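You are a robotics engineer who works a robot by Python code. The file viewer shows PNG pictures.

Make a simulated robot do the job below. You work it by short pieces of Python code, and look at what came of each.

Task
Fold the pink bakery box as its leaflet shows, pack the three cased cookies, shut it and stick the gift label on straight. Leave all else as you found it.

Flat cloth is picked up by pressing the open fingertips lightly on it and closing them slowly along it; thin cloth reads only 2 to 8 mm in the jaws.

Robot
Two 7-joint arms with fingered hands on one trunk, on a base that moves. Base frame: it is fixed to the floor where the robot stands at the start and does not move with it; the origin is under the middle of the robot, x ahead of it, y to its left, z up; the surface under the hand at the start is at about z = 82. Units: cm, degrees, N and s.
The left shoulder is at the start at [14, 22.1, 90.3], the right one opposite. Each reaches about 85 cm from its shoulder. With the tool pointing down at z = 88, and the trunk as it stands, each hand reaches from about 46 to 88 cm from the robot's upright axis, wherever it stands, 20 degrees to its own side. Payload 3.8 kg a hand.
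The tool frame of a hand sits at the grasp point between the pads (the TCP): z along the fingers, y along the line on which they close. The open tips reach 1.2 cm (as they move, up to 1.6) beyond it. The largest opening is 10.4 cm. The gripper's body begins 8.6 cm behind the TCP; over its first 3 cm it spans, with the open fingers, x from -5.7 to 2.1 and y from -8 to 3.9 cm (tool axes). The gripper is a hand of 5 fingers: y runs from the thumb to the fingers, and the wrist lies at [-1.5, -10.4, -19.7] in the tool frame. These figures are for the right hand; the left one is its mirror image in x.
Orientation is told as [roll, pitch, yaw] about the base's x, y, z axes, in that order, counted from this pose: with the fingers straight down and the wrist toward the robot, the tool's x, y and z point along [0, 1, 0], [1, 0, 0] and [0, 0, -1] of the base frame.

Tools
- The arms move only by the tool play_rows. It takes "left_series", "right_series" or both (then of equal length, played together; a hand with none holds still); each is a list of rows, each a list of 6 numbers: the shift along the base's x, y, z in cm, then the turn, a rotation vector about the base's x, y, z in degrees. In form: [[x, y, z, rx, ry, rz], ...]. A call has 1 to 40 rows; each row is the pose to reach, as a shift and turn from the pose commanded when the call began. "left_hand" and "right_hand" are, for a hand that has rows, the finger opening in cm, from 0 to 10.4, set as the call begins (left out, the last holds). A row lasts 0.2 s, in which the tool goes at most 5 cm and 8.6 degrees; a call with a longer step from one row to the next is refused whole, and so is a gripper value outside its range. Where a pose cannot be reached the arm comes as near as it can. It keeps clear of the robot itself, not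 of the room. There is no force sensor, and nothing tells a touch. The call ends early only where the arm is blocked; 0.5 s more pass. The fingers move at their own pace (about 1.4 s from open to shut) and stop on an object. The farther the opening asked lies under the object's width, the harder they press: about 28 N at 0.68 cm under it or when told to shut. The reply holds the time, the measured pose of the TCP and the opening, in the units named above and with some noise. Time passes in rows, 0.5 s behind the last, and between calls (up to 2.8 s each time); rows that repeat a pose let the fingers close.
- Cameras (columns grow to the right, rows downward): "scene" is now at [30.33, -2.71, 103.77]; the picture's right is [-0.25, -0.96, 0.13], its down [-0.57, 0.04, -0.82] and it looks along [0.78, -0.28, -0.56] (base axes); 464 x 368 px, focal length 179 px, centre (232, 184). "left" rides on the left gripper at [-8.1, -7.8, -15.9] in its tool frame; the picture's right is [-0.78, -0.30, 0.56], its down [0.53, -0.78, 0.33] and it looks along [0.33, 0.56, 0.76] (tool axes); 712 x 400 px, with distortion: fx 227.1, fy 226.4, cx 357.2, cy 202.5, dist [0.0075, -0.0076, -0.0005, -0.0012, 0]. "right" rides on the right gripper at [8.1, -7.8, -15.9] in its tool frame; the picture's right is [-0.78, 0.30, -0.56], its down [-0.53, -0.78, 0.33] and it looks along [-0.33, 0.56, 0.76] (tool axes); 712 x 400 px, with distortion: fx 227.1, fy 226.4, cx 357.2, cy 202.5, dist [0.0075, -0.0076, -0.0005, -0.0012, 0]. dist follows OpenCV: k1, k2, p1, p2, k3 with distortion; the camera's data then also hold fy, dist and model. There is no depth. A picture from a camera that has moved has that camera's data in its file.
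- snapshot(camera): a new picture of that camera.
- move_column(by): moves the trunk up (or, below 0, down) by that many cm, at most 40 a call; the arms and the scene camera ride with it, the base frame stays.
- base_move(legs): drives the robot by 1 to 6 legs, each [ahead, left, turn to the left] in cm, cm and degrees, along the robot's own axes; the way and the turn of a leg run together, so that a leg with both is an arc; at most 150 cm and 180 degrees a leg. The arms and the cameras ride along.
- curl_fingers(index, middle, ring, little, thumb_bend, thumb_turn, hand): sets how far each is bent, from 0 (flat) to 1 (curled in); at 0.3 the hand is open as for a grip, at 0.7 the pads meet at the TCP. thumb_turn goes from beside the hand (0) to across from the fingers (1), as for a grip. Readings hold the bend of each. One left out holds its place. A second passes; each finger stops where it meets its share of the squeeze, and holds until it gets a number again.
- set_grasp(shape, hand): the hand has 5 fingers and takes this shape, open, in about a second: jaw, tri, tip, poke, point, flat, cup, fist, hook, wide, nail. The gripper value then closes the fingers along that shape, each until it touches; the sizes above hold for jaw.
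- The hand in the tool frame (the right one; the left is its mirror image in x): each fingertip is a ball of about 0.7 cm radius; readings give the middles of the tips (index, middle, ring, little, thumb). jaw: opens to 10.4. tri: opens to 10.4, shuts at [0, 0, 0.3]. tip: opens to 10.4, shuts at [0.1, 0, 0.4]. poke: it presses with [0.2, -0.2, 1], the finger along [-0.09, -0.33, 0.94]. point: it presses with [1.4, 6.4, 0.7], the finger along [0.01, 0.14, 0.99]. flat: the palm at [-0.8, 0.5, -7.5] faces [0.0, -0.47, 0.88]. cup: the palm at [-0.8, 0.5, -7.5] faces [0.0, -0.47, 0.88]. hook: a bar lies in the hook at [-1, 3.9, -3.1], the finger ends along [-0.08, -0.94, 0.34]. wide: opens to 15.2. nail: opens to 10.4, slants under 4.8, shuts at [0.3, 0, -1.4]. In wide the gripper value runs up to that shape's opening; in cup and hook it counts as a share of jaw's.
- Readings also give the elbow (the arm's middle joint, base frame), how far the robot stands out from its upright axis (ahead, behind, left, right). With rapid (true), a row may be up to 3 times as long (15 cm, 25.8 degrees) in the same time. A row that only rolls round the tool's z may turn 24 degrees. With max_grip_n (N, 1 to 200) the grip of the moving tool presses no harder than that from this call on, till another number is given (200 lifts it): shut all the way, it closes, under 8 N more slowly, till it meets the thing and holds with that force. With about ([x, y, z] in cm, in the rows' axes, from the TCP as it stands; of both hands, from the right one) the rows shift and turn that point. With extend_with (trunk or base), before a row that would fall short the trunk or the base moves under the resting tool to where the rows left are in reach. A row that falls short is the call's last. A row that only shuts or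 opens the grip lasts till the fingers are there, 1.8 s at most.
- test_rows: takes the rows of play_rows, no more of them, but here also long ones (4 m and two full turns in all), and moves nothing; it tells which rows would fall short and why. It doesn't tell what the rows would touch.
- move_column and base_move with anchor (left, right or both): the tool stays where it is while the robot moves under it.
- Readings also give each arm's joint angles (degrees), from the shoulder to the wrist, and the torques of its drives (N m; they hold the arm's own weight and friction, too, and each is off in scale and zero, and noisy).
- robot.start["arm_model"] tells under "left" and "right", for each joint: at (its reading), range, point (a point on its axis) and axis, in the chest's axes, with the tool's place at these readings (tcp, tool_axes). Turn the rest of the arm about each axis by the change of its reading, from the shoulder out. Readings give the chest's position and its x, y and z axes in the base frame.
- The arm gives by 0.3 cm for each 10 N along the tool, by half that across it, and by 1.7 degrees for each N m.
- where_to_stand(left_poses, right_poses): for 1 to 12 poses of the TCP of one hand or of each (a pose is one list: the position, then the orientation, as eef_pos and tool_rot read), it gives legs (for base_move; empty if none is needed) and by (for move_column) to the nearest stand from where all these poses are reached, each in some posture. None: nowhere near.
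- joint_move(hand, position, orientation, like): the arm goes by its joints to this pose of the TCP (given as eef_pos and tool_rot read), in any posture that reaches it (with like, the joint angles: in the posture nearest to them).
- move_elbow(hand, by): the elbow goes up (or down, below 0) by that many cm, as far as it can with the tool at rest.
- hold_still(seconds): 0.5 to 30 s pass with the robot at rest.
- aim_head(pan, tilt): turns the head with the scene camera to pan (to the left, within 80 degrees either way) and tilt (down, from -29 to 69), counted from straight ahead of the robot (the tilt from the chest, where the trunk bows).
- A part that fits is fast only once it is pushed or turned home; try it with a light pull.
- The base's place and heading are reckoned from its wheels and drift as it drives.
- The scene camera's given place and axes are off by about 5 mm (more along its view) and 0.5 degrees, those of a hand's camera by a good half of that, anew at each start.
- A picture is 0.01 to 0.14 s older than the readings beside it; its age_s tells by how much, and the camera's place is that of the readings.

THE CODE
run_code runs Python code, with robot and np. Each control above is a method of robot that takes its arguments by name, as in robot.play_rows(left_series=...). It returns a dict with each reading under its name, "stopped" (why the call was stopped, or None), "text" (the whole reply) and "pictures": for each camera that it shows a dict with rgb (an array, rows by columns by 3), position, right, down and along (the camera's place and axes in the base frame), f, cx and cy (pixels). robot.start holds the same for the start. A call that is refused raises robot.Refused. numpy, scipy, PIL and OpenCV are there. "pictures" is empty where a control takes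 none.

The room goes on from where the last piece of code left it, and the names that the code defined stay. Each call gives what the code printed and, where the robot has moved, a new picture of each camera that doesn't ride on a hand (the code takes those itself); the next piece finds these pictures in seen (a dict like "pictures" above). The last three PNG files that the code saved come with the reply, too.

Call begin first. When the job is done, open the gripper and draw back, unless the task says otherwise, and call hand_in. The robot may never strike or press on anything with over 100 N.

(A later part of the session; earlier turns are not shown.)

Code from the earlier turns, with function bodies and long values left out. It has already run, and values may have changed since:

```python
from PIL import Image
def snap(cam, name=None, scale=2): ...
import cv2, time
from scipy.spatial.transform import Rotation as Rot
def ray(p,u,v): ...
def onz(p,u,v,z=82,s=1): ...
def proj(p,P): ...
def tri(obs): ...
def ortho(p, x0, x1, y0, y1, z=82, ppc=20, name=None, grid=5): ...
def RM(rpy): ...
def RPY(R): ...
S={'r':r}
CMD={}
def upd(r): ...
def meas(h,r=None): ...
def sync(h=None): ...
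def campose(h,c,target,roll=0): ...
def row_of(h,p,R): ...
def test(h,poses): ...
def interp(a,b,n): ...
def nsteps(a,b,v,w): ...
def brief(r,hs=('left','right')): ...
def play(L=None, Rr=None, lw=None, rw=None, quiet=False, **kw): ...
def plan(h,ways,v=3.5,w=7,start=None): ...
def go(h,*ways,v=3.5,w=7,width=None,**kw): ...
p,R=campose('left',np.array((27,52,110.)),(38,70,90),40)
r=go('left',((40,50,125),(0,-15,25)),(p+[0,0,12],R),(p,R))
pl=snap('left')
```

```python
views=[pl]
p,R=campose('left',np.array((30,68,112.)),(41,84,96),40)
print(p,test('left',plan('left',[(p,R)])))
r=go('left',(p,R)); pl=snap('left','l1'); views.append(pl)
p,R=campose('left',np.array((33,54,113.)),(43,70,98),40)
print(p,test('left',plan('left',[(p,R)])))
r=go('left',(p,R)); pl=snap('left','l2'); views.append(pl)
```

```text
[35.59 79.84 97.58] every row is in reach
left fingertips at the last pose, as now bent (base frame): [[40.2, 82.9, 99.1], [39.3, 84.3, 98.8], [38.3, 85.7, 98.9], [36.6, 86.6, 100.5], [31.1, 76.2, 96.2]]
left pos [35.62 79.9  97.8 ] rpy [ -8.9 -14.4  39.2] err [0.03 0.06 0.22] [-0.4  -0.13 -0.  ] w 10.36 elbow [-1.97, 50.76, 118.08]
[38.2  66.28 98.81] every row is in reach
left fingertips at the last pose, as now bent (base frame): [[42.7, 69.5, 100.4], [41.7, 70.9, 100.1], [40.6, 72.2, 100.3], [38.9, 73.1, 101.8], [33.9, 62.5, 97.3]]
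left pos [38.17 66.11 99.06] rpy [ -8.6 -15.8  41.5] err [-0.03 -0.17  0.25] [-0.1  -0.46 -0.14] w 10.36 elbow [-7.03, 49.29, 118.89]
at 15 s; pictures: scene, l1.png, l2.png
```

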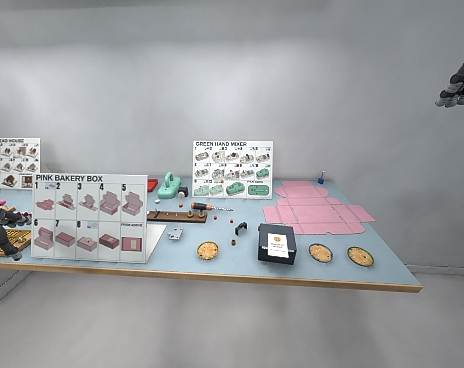

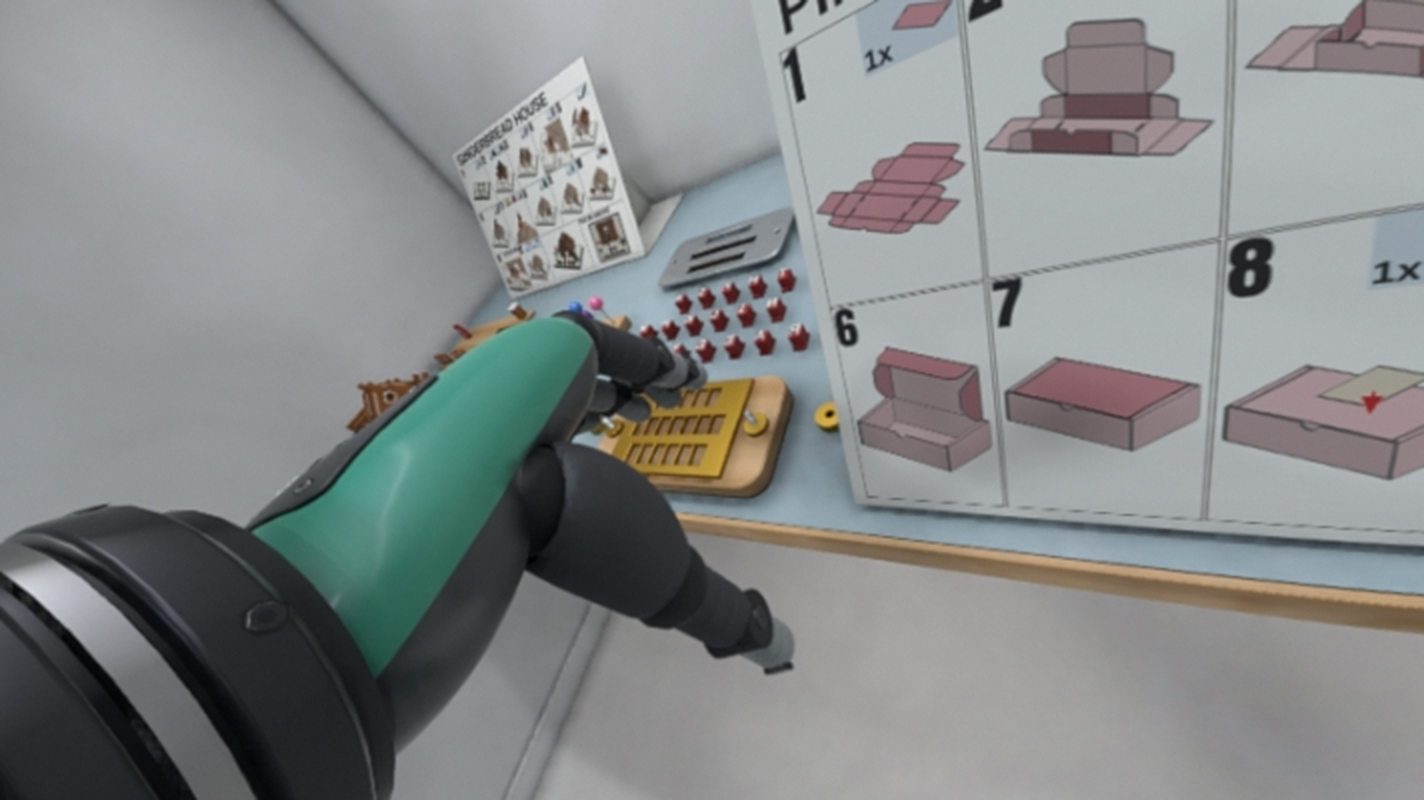

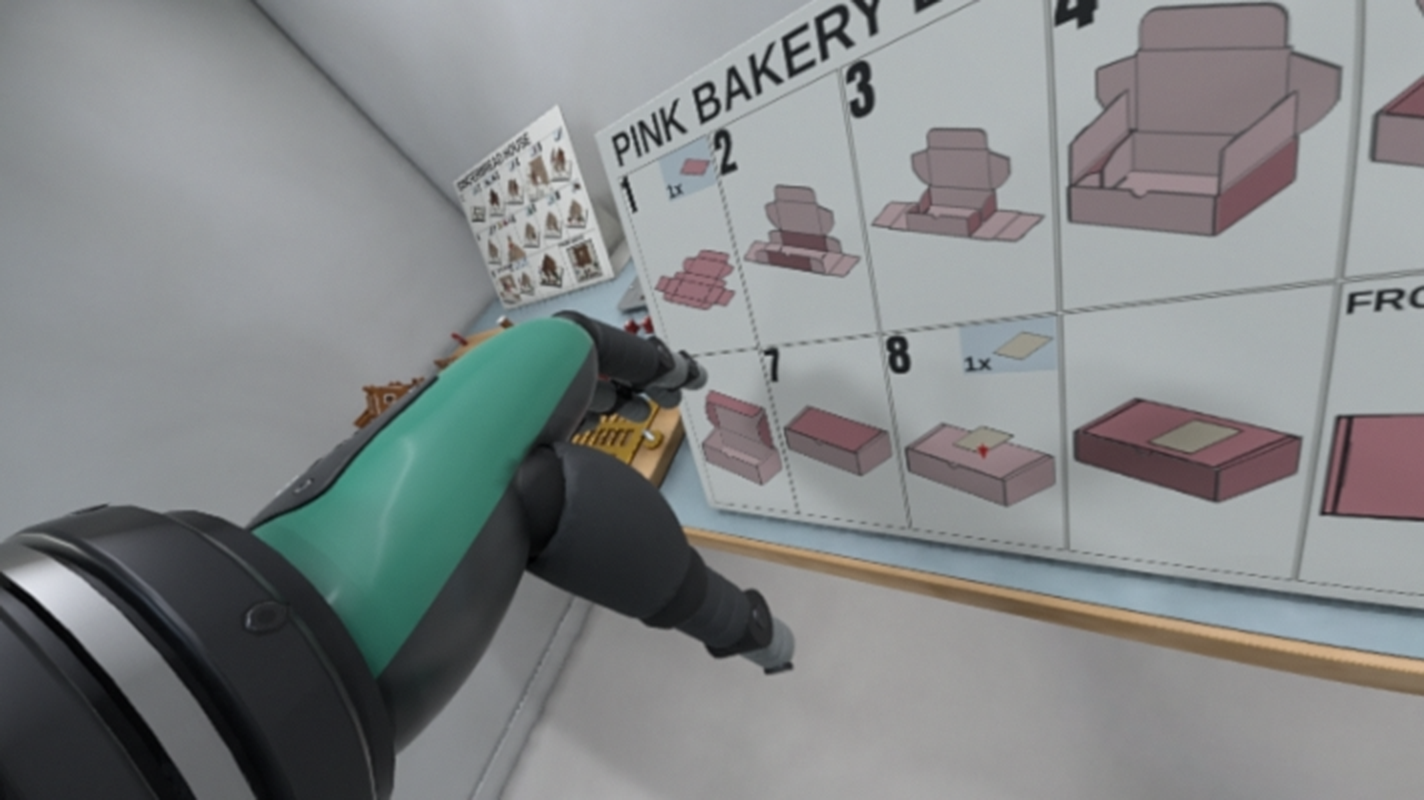

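```python
p,R=campose('left',np.array((34,41,113.)),(44,57,98),40)
r=go('left',(p,R)); pl=snap('left','l3'); views.append(pl)
p,R=campose('left',np.array((33,40,104.)),(42,56,89),40)
r=go('left',(p,R)); pl=snap('left','l4'); views.append(pl)
```

```text
left pos [39.   53.13 99.19] rpy [ -8.5 -15.9  41.7] err [-0.2  -0.15  0.38] [ 0.03 -0.48  0.09] w 10.36 elbow [-8.23, 48.89, 117.52]
left pos [37.35 52.42 89.93] rpy [ -8.5 -14.9  44.1] err [-0.18  0.08  0.29] [ 0.03 -0.13 -0.16] w 10.36 elbow [-7.25, 49.33, 117.08]
at 17 s; pictures: scene, l3.png, l4.png
```

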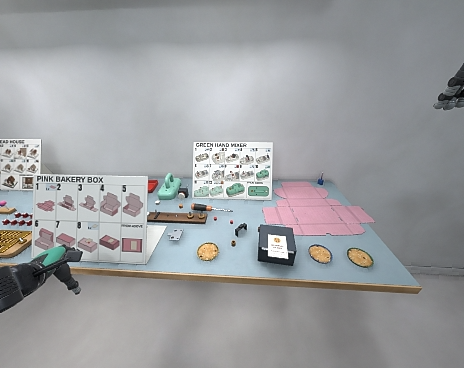

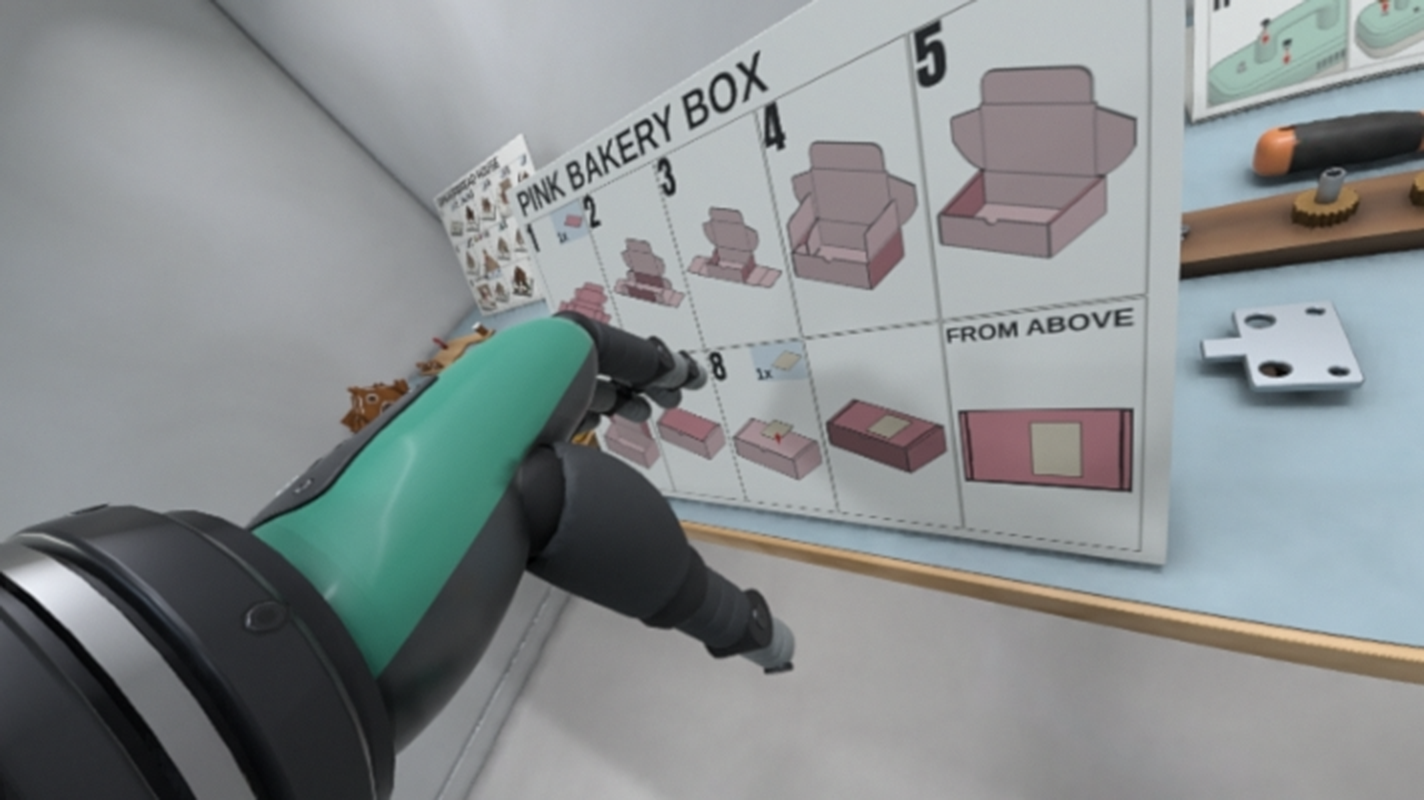

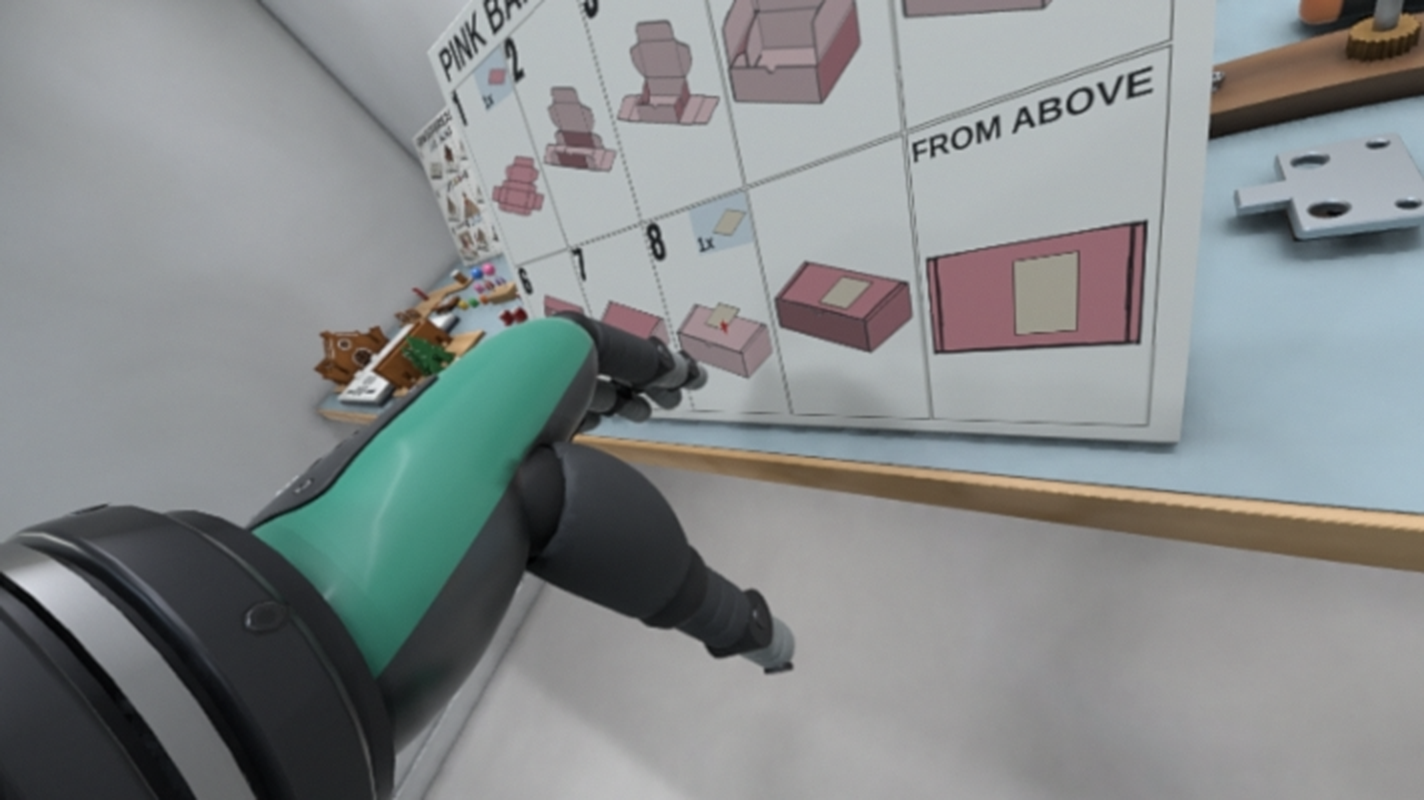

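```python
A,_=tri([(views[3],1141,549,2),(views[4],1148,424,2)]); B,_=tri([(views[3],1146,297,2),(views[4],1171,46,2)])
C,_=tri([(views[1],868,497,2),(views[2],720,503,2)]); D,_=tri([(views[1],781,50,2),(views[2],618,178,2)])
print(A,B,C,D)
ex=(A-C)/np.linalg.norm(A-C); ey=(D-C); ey-=ex*(ey@ex); ey/=np.linalg.norm(ey)
def rect(p,u0,u1,v0,v1,ppc=60):
    U,V=np.meshgrid(np.arange(u0,u1,1/ppc),np.arange(v1,v0,-1/ppc))
    uv=proj(p,C+U.reshape(-1,1)*ex+V.reshape(-1,1)*ey).astype(np.float32)
    return cv2.remap(p['rgb'],uv[:,0].reshape(U.shape),uv[:,1].reshape(U.shape),cv2.INTER_CUBIC)
W=np.linalg.norm(A-C)/5; H=np.linalg.norm(D-C)/2
top=np.hstack([rect(views[k],i*W,(i+1)*W,H+1,2*H-2,60)[:,:int(W*60)] for i,k in [(1,1),(2,2),(3,2),(4,3)]])
bot=np.hstack([rect(views[k],i*W,(i+1)*W,1,H-2,60)[:,:int(W*60)] for i,k in [(0,1),(1,1),(3,4),(4,4)]])
Image.fromarray(np.vstack([top,bot])).save('leaf.png')
```

```text
[47.61 39.43 82.9 ] [53.78 40.23 94.86] [43.08 79.78 82.66] [ 55.69  80.79 106.67]
at 17 s; pictures: leaf.png
```

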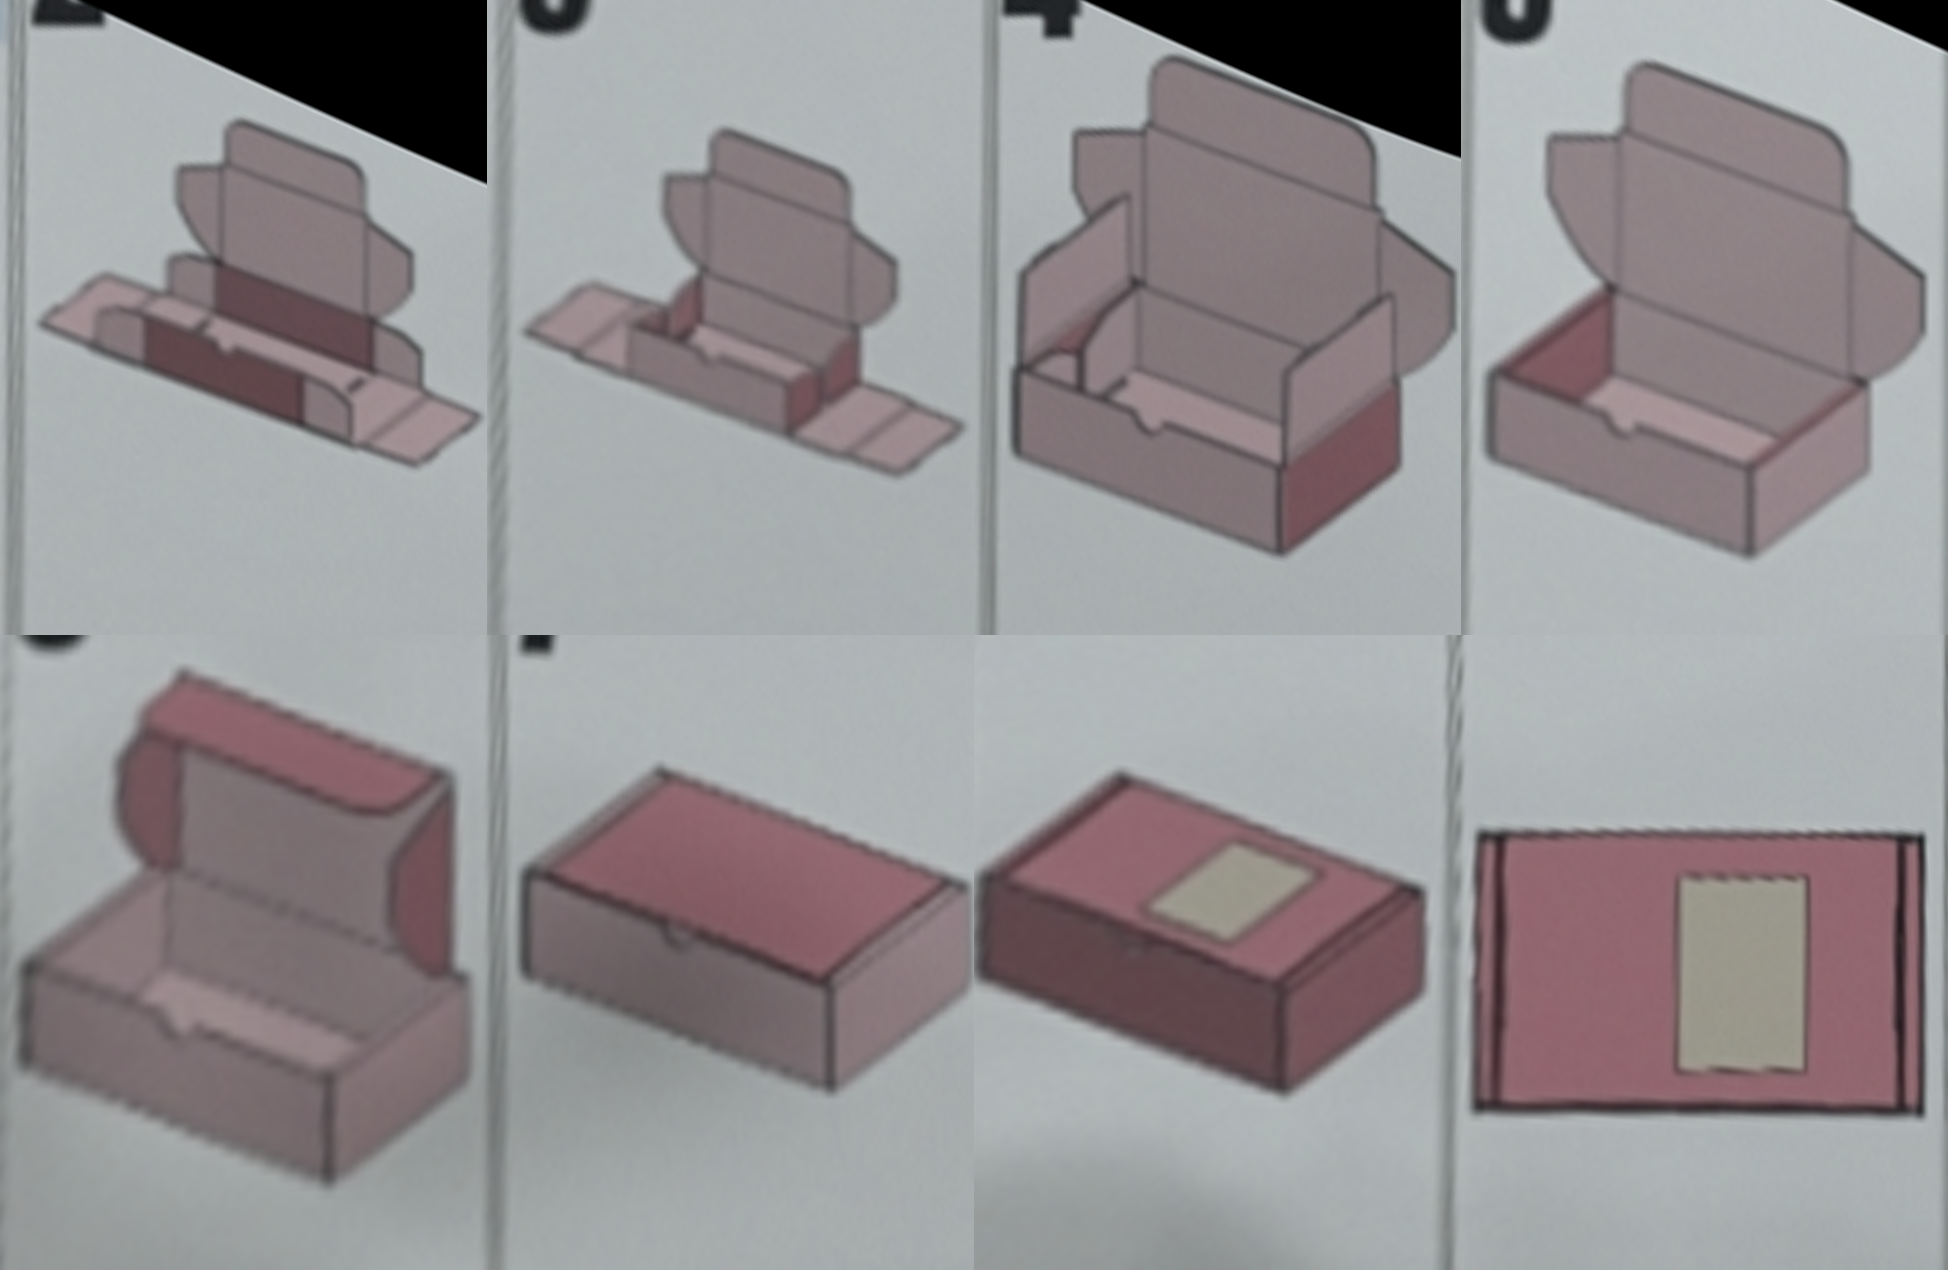

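```python
r=go('left',((32,50,100),None),((32,45,120),None),((42,25,122),(0,-10,0)))
r=upd(robot.aim_head(pan=-45,tilt=50)); ps=snap('scene','s1',scale=2)
r=upd(robot.aim_head(pan=0,tilt=68)); ps2=snap('scene','s2',scale=2)
print(r['stands out'])
r=upd(robot.aim_head(pan=-80,tilt=45)); ps3=snap('scene','s3',scale=2)
```

```text
left pos [ 31.96  49.75 101.54] rpy [ -9.  -14.7  44.2] err [-10.04  24.75 -20.46] [-6.53 -7.83 42.16] w 10.36 elbow [-14.86, 44.92, 118.79]
[58.7, 31.6, 57.6, 49.7]
at 24 s; pictures: scene, s1.png, s2.png, s3.png
```

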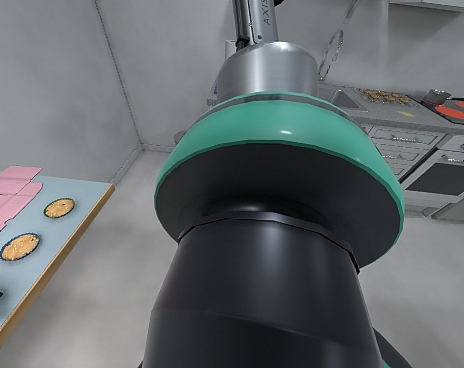

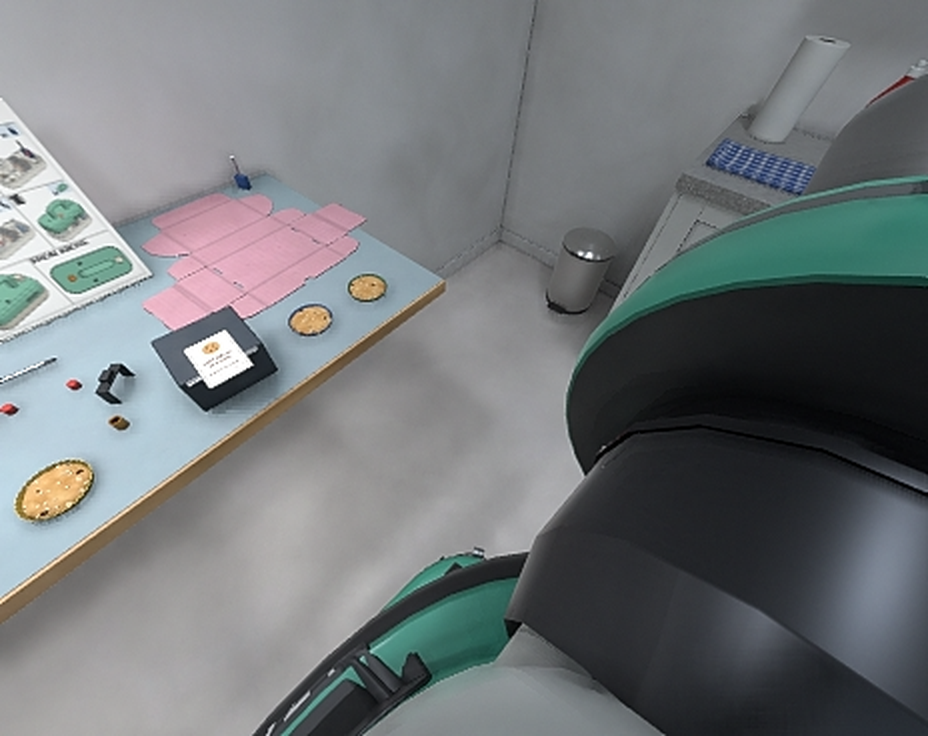

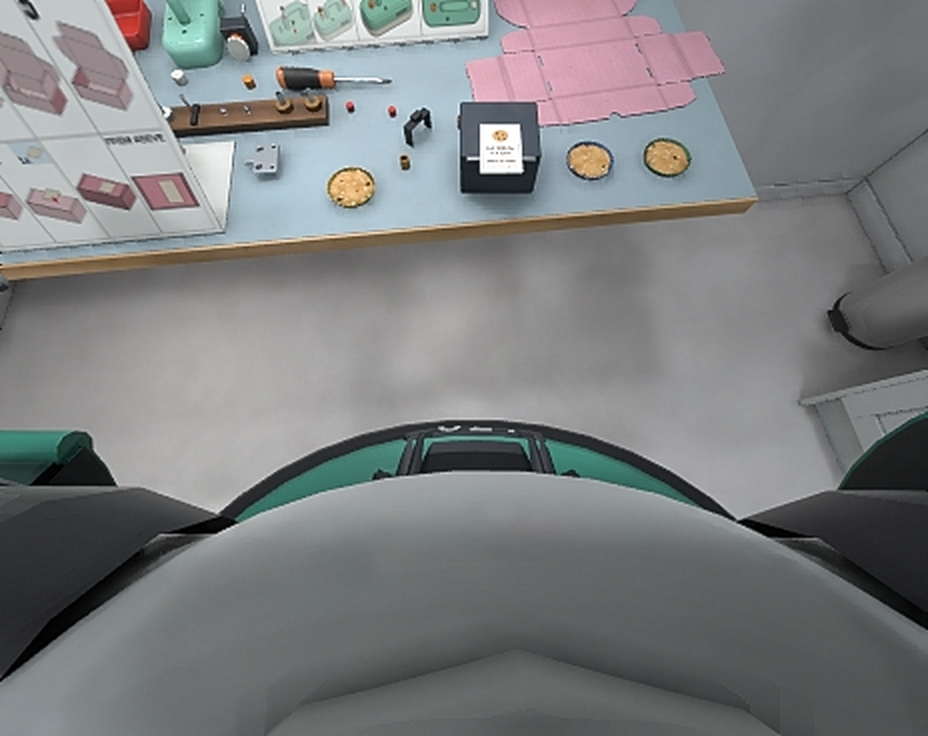

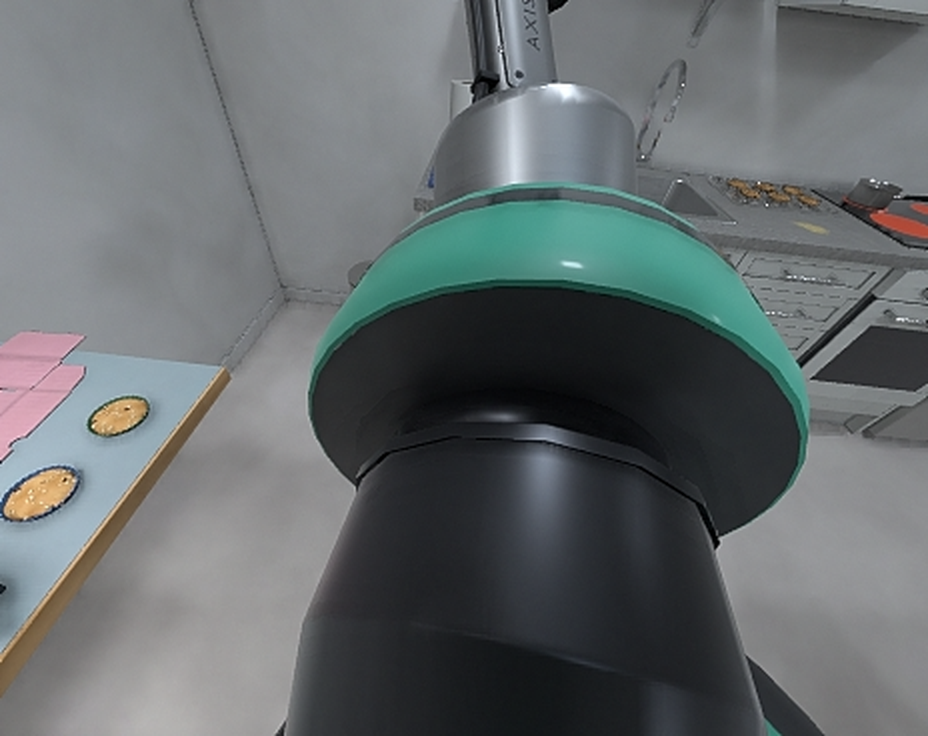

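```python
sync()
print(r['left_joint angles'], r['right_joint angles'])
P=plan('left',[((38,50,106),None),((40,45,120),(0,-15,25)),((46,25,122),(0,-10,0))])
print(test('left',P))
def extra(r):
    keys=set(k for k in r.keys())
    return [l for l in r['text'].split('\n') if l.split(':')[0] not in keys]
r=play(L=P); print(extra(r)); print(r.keys())
```

```text
[97.3, 134.6, -97.2, 143.8, 41.3, -54.2, 70.8] [-10.4, 133.4, 39.6, 84.7, 117.8, -73.0, 22.6]
every row is in reach
left fingertips at the last pose, as now bent (base frame): [[51.8, 24.3, 122.8], [51.9, 26.0, 122.7], [51.9, 27.7, 123.2], [51.3, 29.2, 125.0], [40.2, 24.9, 120.9]]
left pos [ 46.01  25.09 122.18] rpy [ 0.1 -9.6 -0.1] err [0.01 0.09 0.18] [ 0.1   0.4  -0.08] w 10.36 elbow [14.28, 49.26, 123.99]
[]
dict_keys(['stopped', 'text', 't', 'left_eef_pos', 'left_tool_rot', 'left_width', 'left_shape', 'left_bend', 'left_fingertips', 'left_joint angles', 'left_joint torques', 'left_elbow', 'right_eef_pos', 'right_tool_rot', 'right_width', 'right_shape', 'right_bend', 'right_fingertips', 'right_joint angles', 'right_joint torques', 'right_elbow', "left joints allow a turn about the tool's z of", 'trunk travel left (down, up)', 'robot x, y, heading', 'stands out', 'chest position', 'chest axes', 'head pan, tilt', 'pictures'])
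at 28 s; pictures: scene
```

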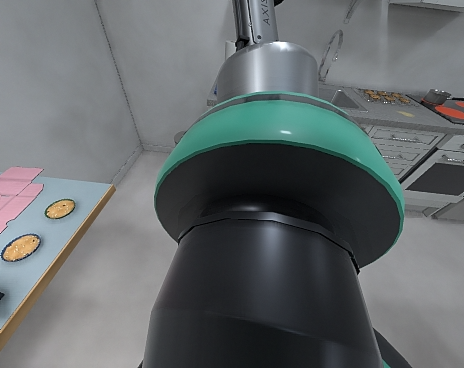

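```python
def play(L=None,Rr=None,lw=None,rw=None,quiet=False,check=True,**kw):
    n=max(len(L or []),len(Rr or []))
    if L: L=list(L)+[L[-1]]*(n-len(L))
    if Rr: Rr=list(Rr)+[Rr[-1]]*(n-len(Rr))
    hs=[h for h,x in (('left',L),('right',Rr)) if x]
    for i in range(0,n,40):
        a={}
        if L: a['left_series']=[row_of('left',*q) for q in L[i:i+40]]
        if Rr: a['right_series']=[row_of('right',*q) for q in Rr[i:i+40]]
        if check:
            t=robot.test_rows(**a)['text']
            if 'fall short' in t: raise RuntimeError('chunk %d: '%i+t)
        if L and lw is not None and i==0: a['left_hand']=float(lw)
        if Rr and rw is not None and i==0: a['right_hand']=float(rw)
        r=upd(robot.play_rows(**a,**kw))
        if L: CMD['left']=L[i:i+40][-1]
        if Rr: CMD['right']=Rr[i:i+40][-1]
        ex=extra(r)
        bad=r['stopped'] or any(np.linalg.norm(meas(h)[0]-CMD[h][0])>2.0 for h in hs)
        if ex: print('NOTE',ex)
        if bad:
            brief(r,hs)
            for h in hs: sync(h)
            raise RuntimeError('stopped/short: %s'%r['stopped'])
    if not quiet: brief(r,hs)
    return r
r=upd(robot.aim_head(pan=0,tilt=40))
r=upd(robot.base_move(legs=[[0,-33,0],[0,0,8],[18,0,0]])); sync(); print(r['text'])
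ps=snap('scene',scale=3)
```

```text
t: 34.5
left_eef_pos: [59.3, 0.85, 122.2]
left_tool_rot: [0.1, -9.7, 8.3]
left_width: 10.36
left_shape: jaw
left_bend: [0.3, 0.3, 0.3, 0.3, 0.3, 0.97]
left_fingertips: [[-0.58, 5.84, 0.3], [1.06, 5.93, 0.38], [2.75, 6.0, -0.04], [4.3, 5.7, -1.93], [0.02, -5.91, 0.23]]
left_joint angles: [106.2, 72.1, -65.0, 122.4, 76.5, -88.0, 48.1]
left_joint torques: [7.77, -0.87, 5.89, -2.01, -0.51, 0.65, -0.03]
left_elbow: [25.04, 19.92, 123.96]
right_eef_pos: [72.51, -53.57, 132.2]
right_tool_rot: [0.1, -0.3, 8.4]
right_width: 10.35
right_shape: jaw
right_bend: [0.3, 0.3, 0.3, 0.3, 0.3, 0.97]
right_fingertips: [[0.55, 5.82, 0.29], [-1.07, 5.97, 0.42], [-2.82, 5.9, -0.03], [-4.3, 5.69, -1.93], [-0.04, -5.91, 0.17]]
right_joint angles: [-10.3, 133.5, 38.9, 85.1, 118.0, -72.5, 22.7]
right_joint torques: [10.13, 6.15, 5.72, -3.69, -0.34, 0.8, 0.03]
right_elbow: [35.04, -70.63, 140.47]
trunk travel left (down, up): [-27.8, 17.9]
robot x, y, heading: [18.1, -30.82, 8.5]
stands out: [58.4, 35.7, 56.3, 49.7]
chest position: [17.05, -30.73, 120.57]
chest axes: [[0.9859, 0.1449, -0.0833], [-0.1454, 0.9894, 0.0], [0.0824, 0.0121, 0.9965]]
head pan, tilt: [-0.1, 40.0]
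at 35 s; pictures: scene, scene.png
```

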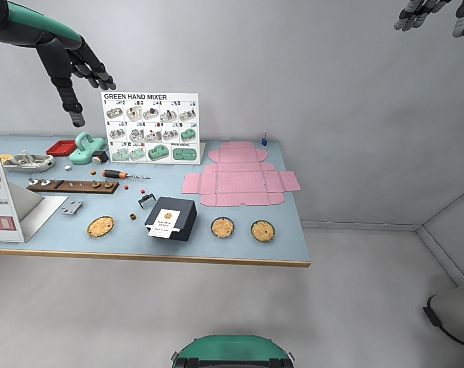

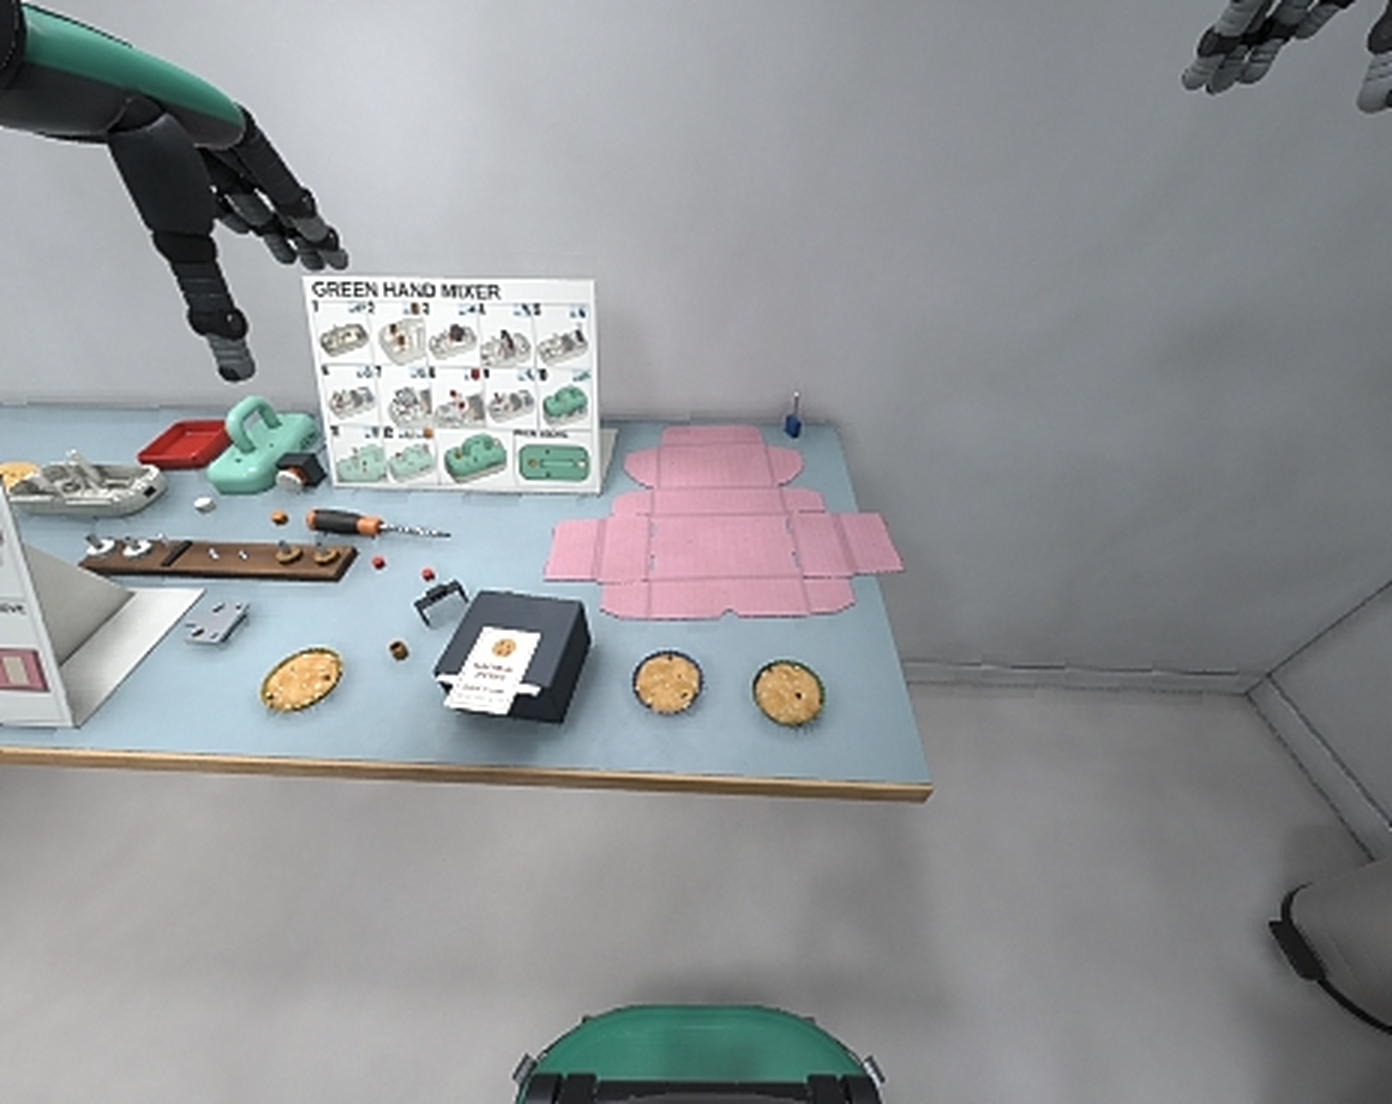

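```python
print(onz(ps,700,1005,z=30,s=3),onz(ps,700,1005,z=45,s=3))
r=go('right',((66,-45,118),(0,-10,10)),((72,-36,104),(0,-15,10)))
pr1=snap('right','r1'); print(r['right_joint angles'])
r=go('right',((74,-22,100),(0,-10,10)))
pr2=snap('right','r2'); print(r['right_joint angles'])
```

```text
[ 39.17 -28.    30.  ] [ 37.82 -28.13  45.  ]
right pos [ 72.29 -35.81 103.87] rpy [ -0.1 -14.7  10. ] err [ 0.29  0.19 -0.13] [-0.15  0.28 -0.03] w 10.35 elbow [45.43, -67.18, 134.11]
[-43.2, 138.0, 44.2, 122.0, 48.9, -52.0, 96.4]
Traceback (most recent call last):
  File "code15", line 5, in <module>
    r=go('right',((74,-22,100),(0,-10,10)))
  File "code5", line 46, in go
    return play(L=P,lw=width,**kw) if h=='left' else play(Rr=P,rw=width,**kw)
                                                     ~~~~^^^^^^^^^^^^^^^^^^^^
  File "code14", line 13, in play
    if 'fall short' in t: raise RuntimeError('chunk %d: '%i+t)
                          ^^^^^^^^^^^^^^^^^^^^^^^^^^^^^^^^^^^^
RuntimeError: chunk 0: right hand would fall short: row 4, 5 (row 4: joint 1, 2 at its end (1 is at the shoulder); short by 2.9 cm and 1.0 degrees; another posture of the arm reaches the last pose; with extend_with the robot looks for a place from which the rows are in reach)
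right fingertips at the last pose, as now bent (base frame): [[79.8, -20.4, 100.6], [80.2, -22.1, 100.6], [80.4, -23.8, 101.0], [80.2, -25.3, 102.8], [68.5, -23.0, 98.7]]
at 37 s; pictures: scene, r1.png
```

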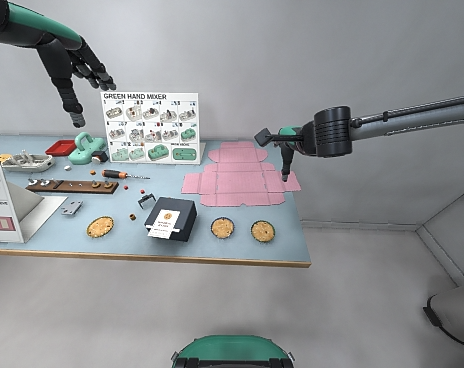

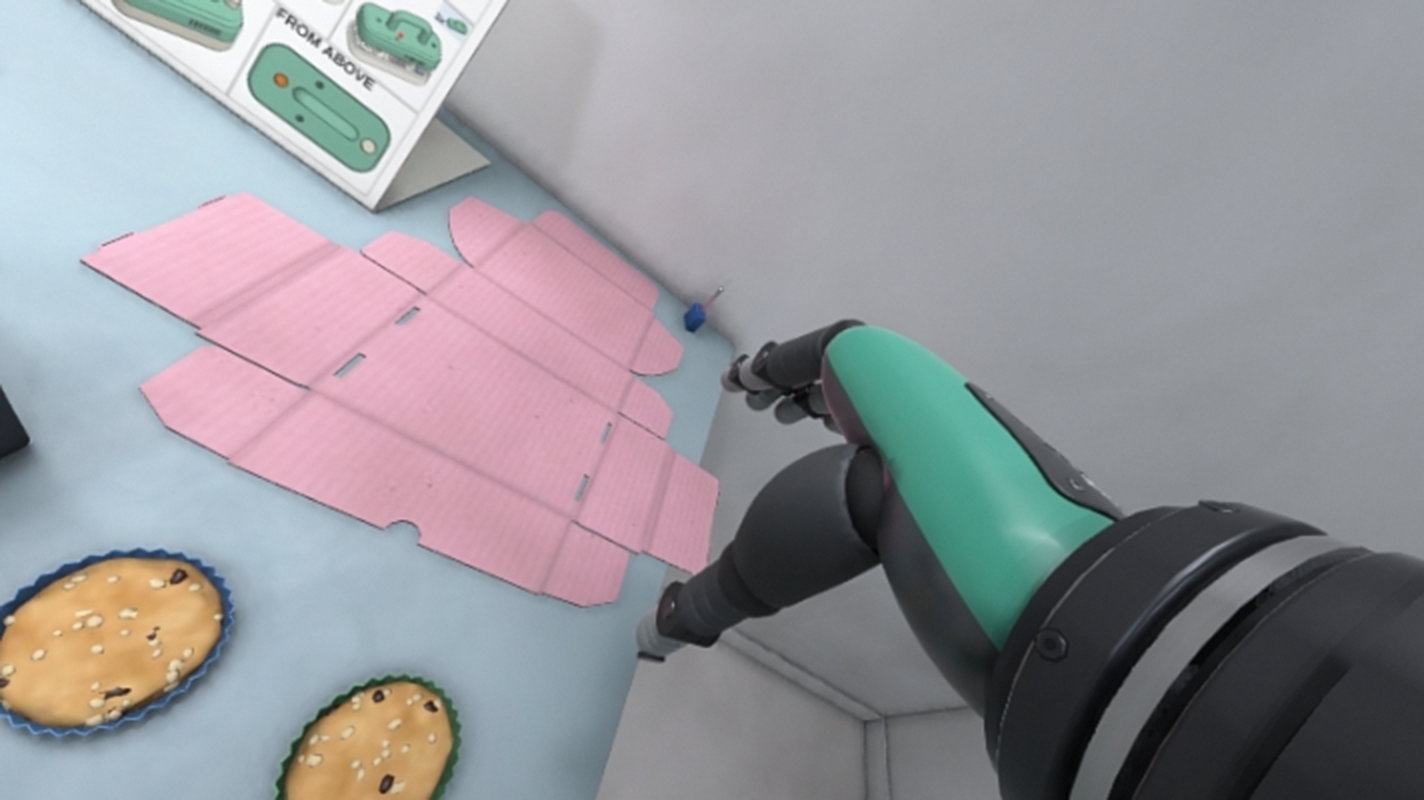

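```python
from scipy.optimize import least_squares
AM=robot.start['arm_model']
def chest(r=None):
    r=r or S['r']; return np.array(r['chest position'],float), np.array(r['chest axes'],float).T
def rodr(a,t):
    K=np.array([[0,-a[2],a[1]],[a[2],0,-a[0]],[-a[1],a[0],0]]); return np.eye(3)+np.sin(t)*K+(1-np.cos(t))*K@K
def fk(h,q,ch=None,full=False):
    m=AM[h]; Rr=np.eye(3); t=np.zeros(3); pts=[]; axs=[]
    for i in range(7):
        a=np.array(m['axis'][i]); a=a/np.linalg.norm(a); pt=np.array(m['point'][i])
        pts.append(Rr@pt+t); axs.append(Rr@a)
        Ri=rodr(a,np.radians(q[i]-m['at'][i])); t=t+Rr@(pt-Ri@pt); Rr=Rr@Ri
    p=Rr@np.array(m['tcp'])+t; R=Rr@np.array(m['tool_axes']).T
    cp,cR=ch or chest()
    if full: return cp+cR@p,cR@R,cp+np.array(pts)@cR.T,np.array(axs)@cR.T
    return cp+cR@p,cR@R
for h in ('left','right'):
    p,R=fk(h,S['r'][h+'_joint angles']); print(p,RPY(Rot.from_matrix(R).as_matrix()),meas(h)[0],S['r'][h+'_tool_rot'])
LIM=np.array(AM['left']['range'],float)
def ik(h,p,R,q0,ch=None,it=60):
    q=np.array(q0,float); mid=LIM.mean(1); half=(LIM[:,1]-LIM[:,0])/2
    for k in range(it):
        pp,RR,pts,axs=fk(h,q,ch,True)
        e=np.r_[p-pp,20*Rot.from_matrix(R@RR.T).as_rotvec()]
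        J=np.vstack([np.cross(axs,pp-pts).T,20*axs.T])
        Jp=J.T@np.linalg.inv(J@J.T+4*np.eye(6))
        u=(q-mid)/half; g=-(u**3)*0.25*(k<it-12)
        dq=Jp@e+(np.eye(7)-np.linalg.pinv(J)@J)@g
        dq*=min(1,0.4/(np.abs(dq).max()+1e-9))
        q=np.clip(q+np.degrees(dq),LIM[:,0],LIM[:,1])
    pp,RR=fk(h,q,ch); err=np.linalg.norm(p-pp)+20*Rot.from_matrix(R@RR.T).magnitude()
    return q,err,np.min(np.minimum(q-LIM[:,0],LIM[:,1]-q))
def iks(h,p,R,ch=None,n=8,seed=0):
    rng=np.random.default_rng(seed); out=[]
    for k in range(n):
        q,e,m=ik(h,np.array(p,float),R,LIM[:,0]+(LIM[:,1]-LIM[:,0])*rng.uniform(0.15,0.85,7),ch)
        if e<0.3 and not any(np.abs(q-o[0]).max()<15 for o in out): out.append((q,m,fk(h,q,ch,True)[2][3]))
    return sorted(out,key=lambda o:-o[1])
for o in iks('right',(74,-22,100),RM((0,-10,10)),n=20): print(o)
print()
for o in iks('right',(84,-28,84),RM((0,-10,30)),n=20): print(o)
print()
for o in iks('left',(84,-18,84),RM((0,-10,-20)),n=20): print(o)
```

```text
[ 59.54   1.04 122.15] [ 0.01 -9.65  8.46] [ 59.71   0.78 122.18] [-0.1, -9.7, 8.4]
[ 72.23 -35.71 103.82] [ -0.1  -14.79   9.96] [ 72.29 -35.81 103.87] [-0.1, -14.7, 10.0]
(array([ 104.96,   24.1 , -105.53,   99.02, -130.9 ,   67.76,  -93.45]), np.float64(33.101992712275774), array([ 52.96, -57.13, 124.38]))
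(array([ 77.77,  24.25, -75.18,  99.01,  31.78, -82.32,  69.05]), np.float64(32.67590957982614), array([ 52.24, -57.3 , 112.83]))
(array([ 55.4 ,  12.99, -49.53,  99.01,  11.9 , -90.42,  49.03]), np.float64(24.583975798214425), array([ 48.33, -52.81, 103.35]))
(array([  36.66,  -11.99,  -25.13,   99.02,  164.  ,   89.42, -158.93]), np.float64(0.0), array([ 40.31, -42.2 ,  97.63]))

(array([ 61.59,  25.73, -68.46,  69.63,  40.22, -40.91,  27.91]), np.float64(48.729385498950236), array([ 49.18, -58.57, 106.1 ]))
(array([ 51.77,  20.41, -50.62,  69.62,  33.37, -46.56,  17.03]), np.float64(43.40501158972107), array([ 47.15, -56.69, 102.41]))
(array([  83.13,   26.98, -104.24,   69.64, -130.18,   28.48, -130.56]), np.float64(33.82440435139068), array([ 52.24, -58.62, 114.01]))
(array([  38.71,    0.79,  -16.23,   69.63, -164.  ,   55.39,  172.  ]), np.float64(0.0), array([ 42.73, -48.79,  97.59]))

(array([ 61.7 ,  16.41, -63.49,  58.71,  46.24, -39.51,  12.11]), np.float64(39.40509195909834), array([ 41.64,   1.1 , 105.64]))
(array([ 50.75,   7.62, -38.01,  58.71,  32.41, -47.41,  -1.83]), np.float64(30.61852184575017), array([ 39.97,  -2.82, 101.63]))
(array([  84.75,   18.04, -108.04,   58.69, -113.09,   22.79, -146.9 ]), np.float64(25.104768647177764), array([ 44.74,   2.22, 114.34]))
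(array([  47.6 ,    2.75,  -28.08,   58.7 , -153.57,   49.97,  172.  ]), np.float64(0.0), array([ 39.46,  -4.98, 100.56]))
at 37 s; pictures: none, as the robot has not moved
```

```python
r=go('right',((74,-42,108),(0,-15,10)))
r=upd(robot.move_elbow(hand='right',by=-22)); print(r['right_joint angles'],r['right_elbow'],r['stopped'],extra(r)); brief(r)
```

```text
right pos [ 74.18 -42.08 107.93] rpy [  0.  -14.9  10.1] err [ 0.18 -0.08 -0.07] [-0.02  0.1   0.1 ] w 10.35 elbow [41.24, -71.84, 134.17]
[-60.5, 117.0, 71.4, 121.0, 53.8, -60.9, 68.3] [42.83, -74.43, 125.44] None []
left pos [ 59.48   0.87 122.27] rpy [-0.1 -9.7  8.4] err [0.18 0.02 0.07] [-0.2  -0.03  0.07] w 10.36 elbow [24.95, 19.63, 123.78]
right pos [ 74.18 -42.07 108.  ] rpy [ -0.1 -14.9  10.1] err [ 0.18 -0.07  0.  ] [-0.11  0.08  0.07] w 10.35 elbow [42.83, -74.43, 125.44]
at 40 s; pictures: scene
```

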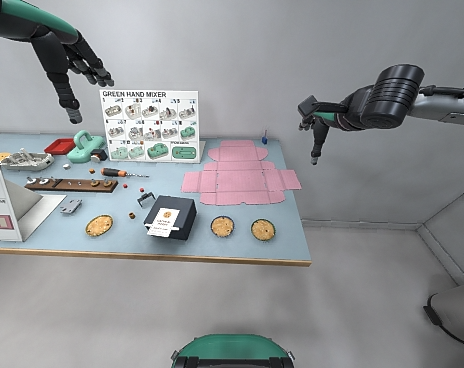

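```python
tp=np.array((72,-50,114.)); tR=RM((0,-15,10))
q,e,m=ik('right',tp,tR,[80,50,-70,110,50,-70,60]); print(q,e,m)
try:
    r=upd(robot.joint_move(hand='right',position=list(tp),orientation=[0,-15,10],like=list(map(float,q)))); sync('right')
    print(r['right_joint angles'],r['stopped'],extra(r)); brief(r)
except robot.Refused as ex: print('refused',ex)
```

```text
[ 77.85  75.85 -52.13 123.85  61.76 -72.43  45.68] 6.429461036699435e-14 20.15005425475333
[-65.6, 101.8, 95.3, 123.4, 68.7, -69.8, 47.4] None []
left pos [ 59.56   0.87 122.34] rpy [-0.1 -9.7  8.4] err [0.26 0.02 0.14] [-0.2  -0.03  0.07] w 10.36 elbow [24.48, 19.53, 123.72]
right pos [ 72.05 -50.03 114.  ] rpy [  0. -15.  10.] err [0. 0. 0.] [0. 0. 0.] w 10.35 elbow [37.56, -78.56, 120.12]
at 45 s; pictures: scene
```

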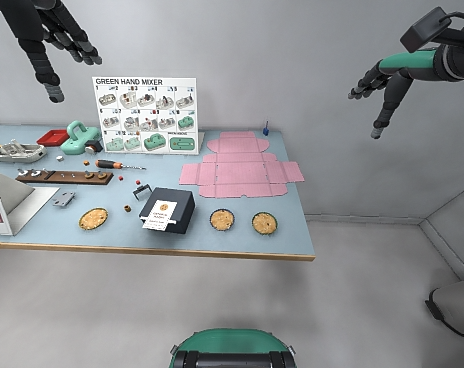

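```python
print(S['r']['chest position'],S['r']['chest axes'],S['r']['trunk travel left (down, up)'])
tp=np.array((76,-58,108.)); tR=RM((0,-25,5))
q,e,m=ik('right',tp,tR,[60,50,-50,110,50,-60,40]); print(q,e,m)
q0=np.array(S['r']['right_joint angles'])
for s in np.linspace(0,1,6): print(fk('right',q0+(q-q0)*s)[0])
try:
    r=upd(robot.joint_move(hand='right',position=list(tp),orientation=[0,-25,5],like=list(map(float,q)))); sync('right')
    print(r['text'])
except robot.Refused as ex: print('refused',ex)
```

```text
[18.08, -30.51, 117.62] [[0.9828, 0.1445, -0.1147], [-0.1454, 0.9894, 0.0], [0.1135, 0.0167, 0.9934]] [-27.3, 18.3]
[ 46.56  91.16 -32.68 123.41  50.56 -48.54  51.84] 2.957355238468017e-14 20.593622730454115
[ 71.98 -49.9  114.06]
[ 73.27 -52.95 113.62]
[ 74.19 -56.07 112.81]
[ 74.85 -58.3  111.49]
[ 75.42 -58.99 109.79]
[ 76. -58. 108.]
t: 48.9
left_eef_pos: [59.52, 0.87, 122.36]
left_tool_rot: [-0.1, -9.7, 8.4]
left_width: 10.36
left_shape: jaw
left_bend: [0.3, 0.3, 0.3, 0.3, 0.3, 0.97]
left_fingertips: [[-0.58, 5.84, 0.3], [1.06, 5.93, 0.38], [2.75, 6.0, -0.04], [4.3, 5.7, -1.93], [0.02, -5.91, 0.23]]
left_joint angles: [120.9, 72.1, -76.5, 120.8, 80.6, -87.2, 48.1]
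left_joint torques: [7.57, -2.46, 5.65, -2.35, -0.54, 0.64, -0.04]
left_elbow: [25.0, 20.13, 124.19]
right_eef_pos: [75.95, -57.88, 108.04]
right_tool_rot: [-0.4, -25.0, 5.0]
right_width: 10.36
right_shape: jaw
right_bend: [0.3, 0.3, 0.3, 0.3, 0.3, 0.97]
right_fingertips: [[0.6, 5.86, 0.27], [-1.07, 5.97, 0.42], [-2.81, 5.99, 0.02], [-4.3, 5.69, -1.93], [-0.04, -5.91, 0.17]]
right_joint angles: [6.9, 88.7, 5.3, 123.3, 47.9, -49.2, 51.8]
right_joint torques: [8.21, 9.28, 7.92, -0.1, -0.67, 0.64, -0.04]
right_elbow: [32.04, -80.32, 117.89]
trunk travel left (down, up): [-25.9, 19.7]
robot x, y, heading: [18.1, -30.81, 8.5]
stands out: [60.1, 35.7, 56.0, 58.0]
chest position: [17.72, -30.71, 118.78]
chest axes: [[0.9841, 0.1446, -0.1031], [-0.1454, 0.9894, -0.0001], [0.102, 0.0151, 0.9947]]
head pan, tilt: [-0.1, 40.0]
at 49 s; pictures: scene
```

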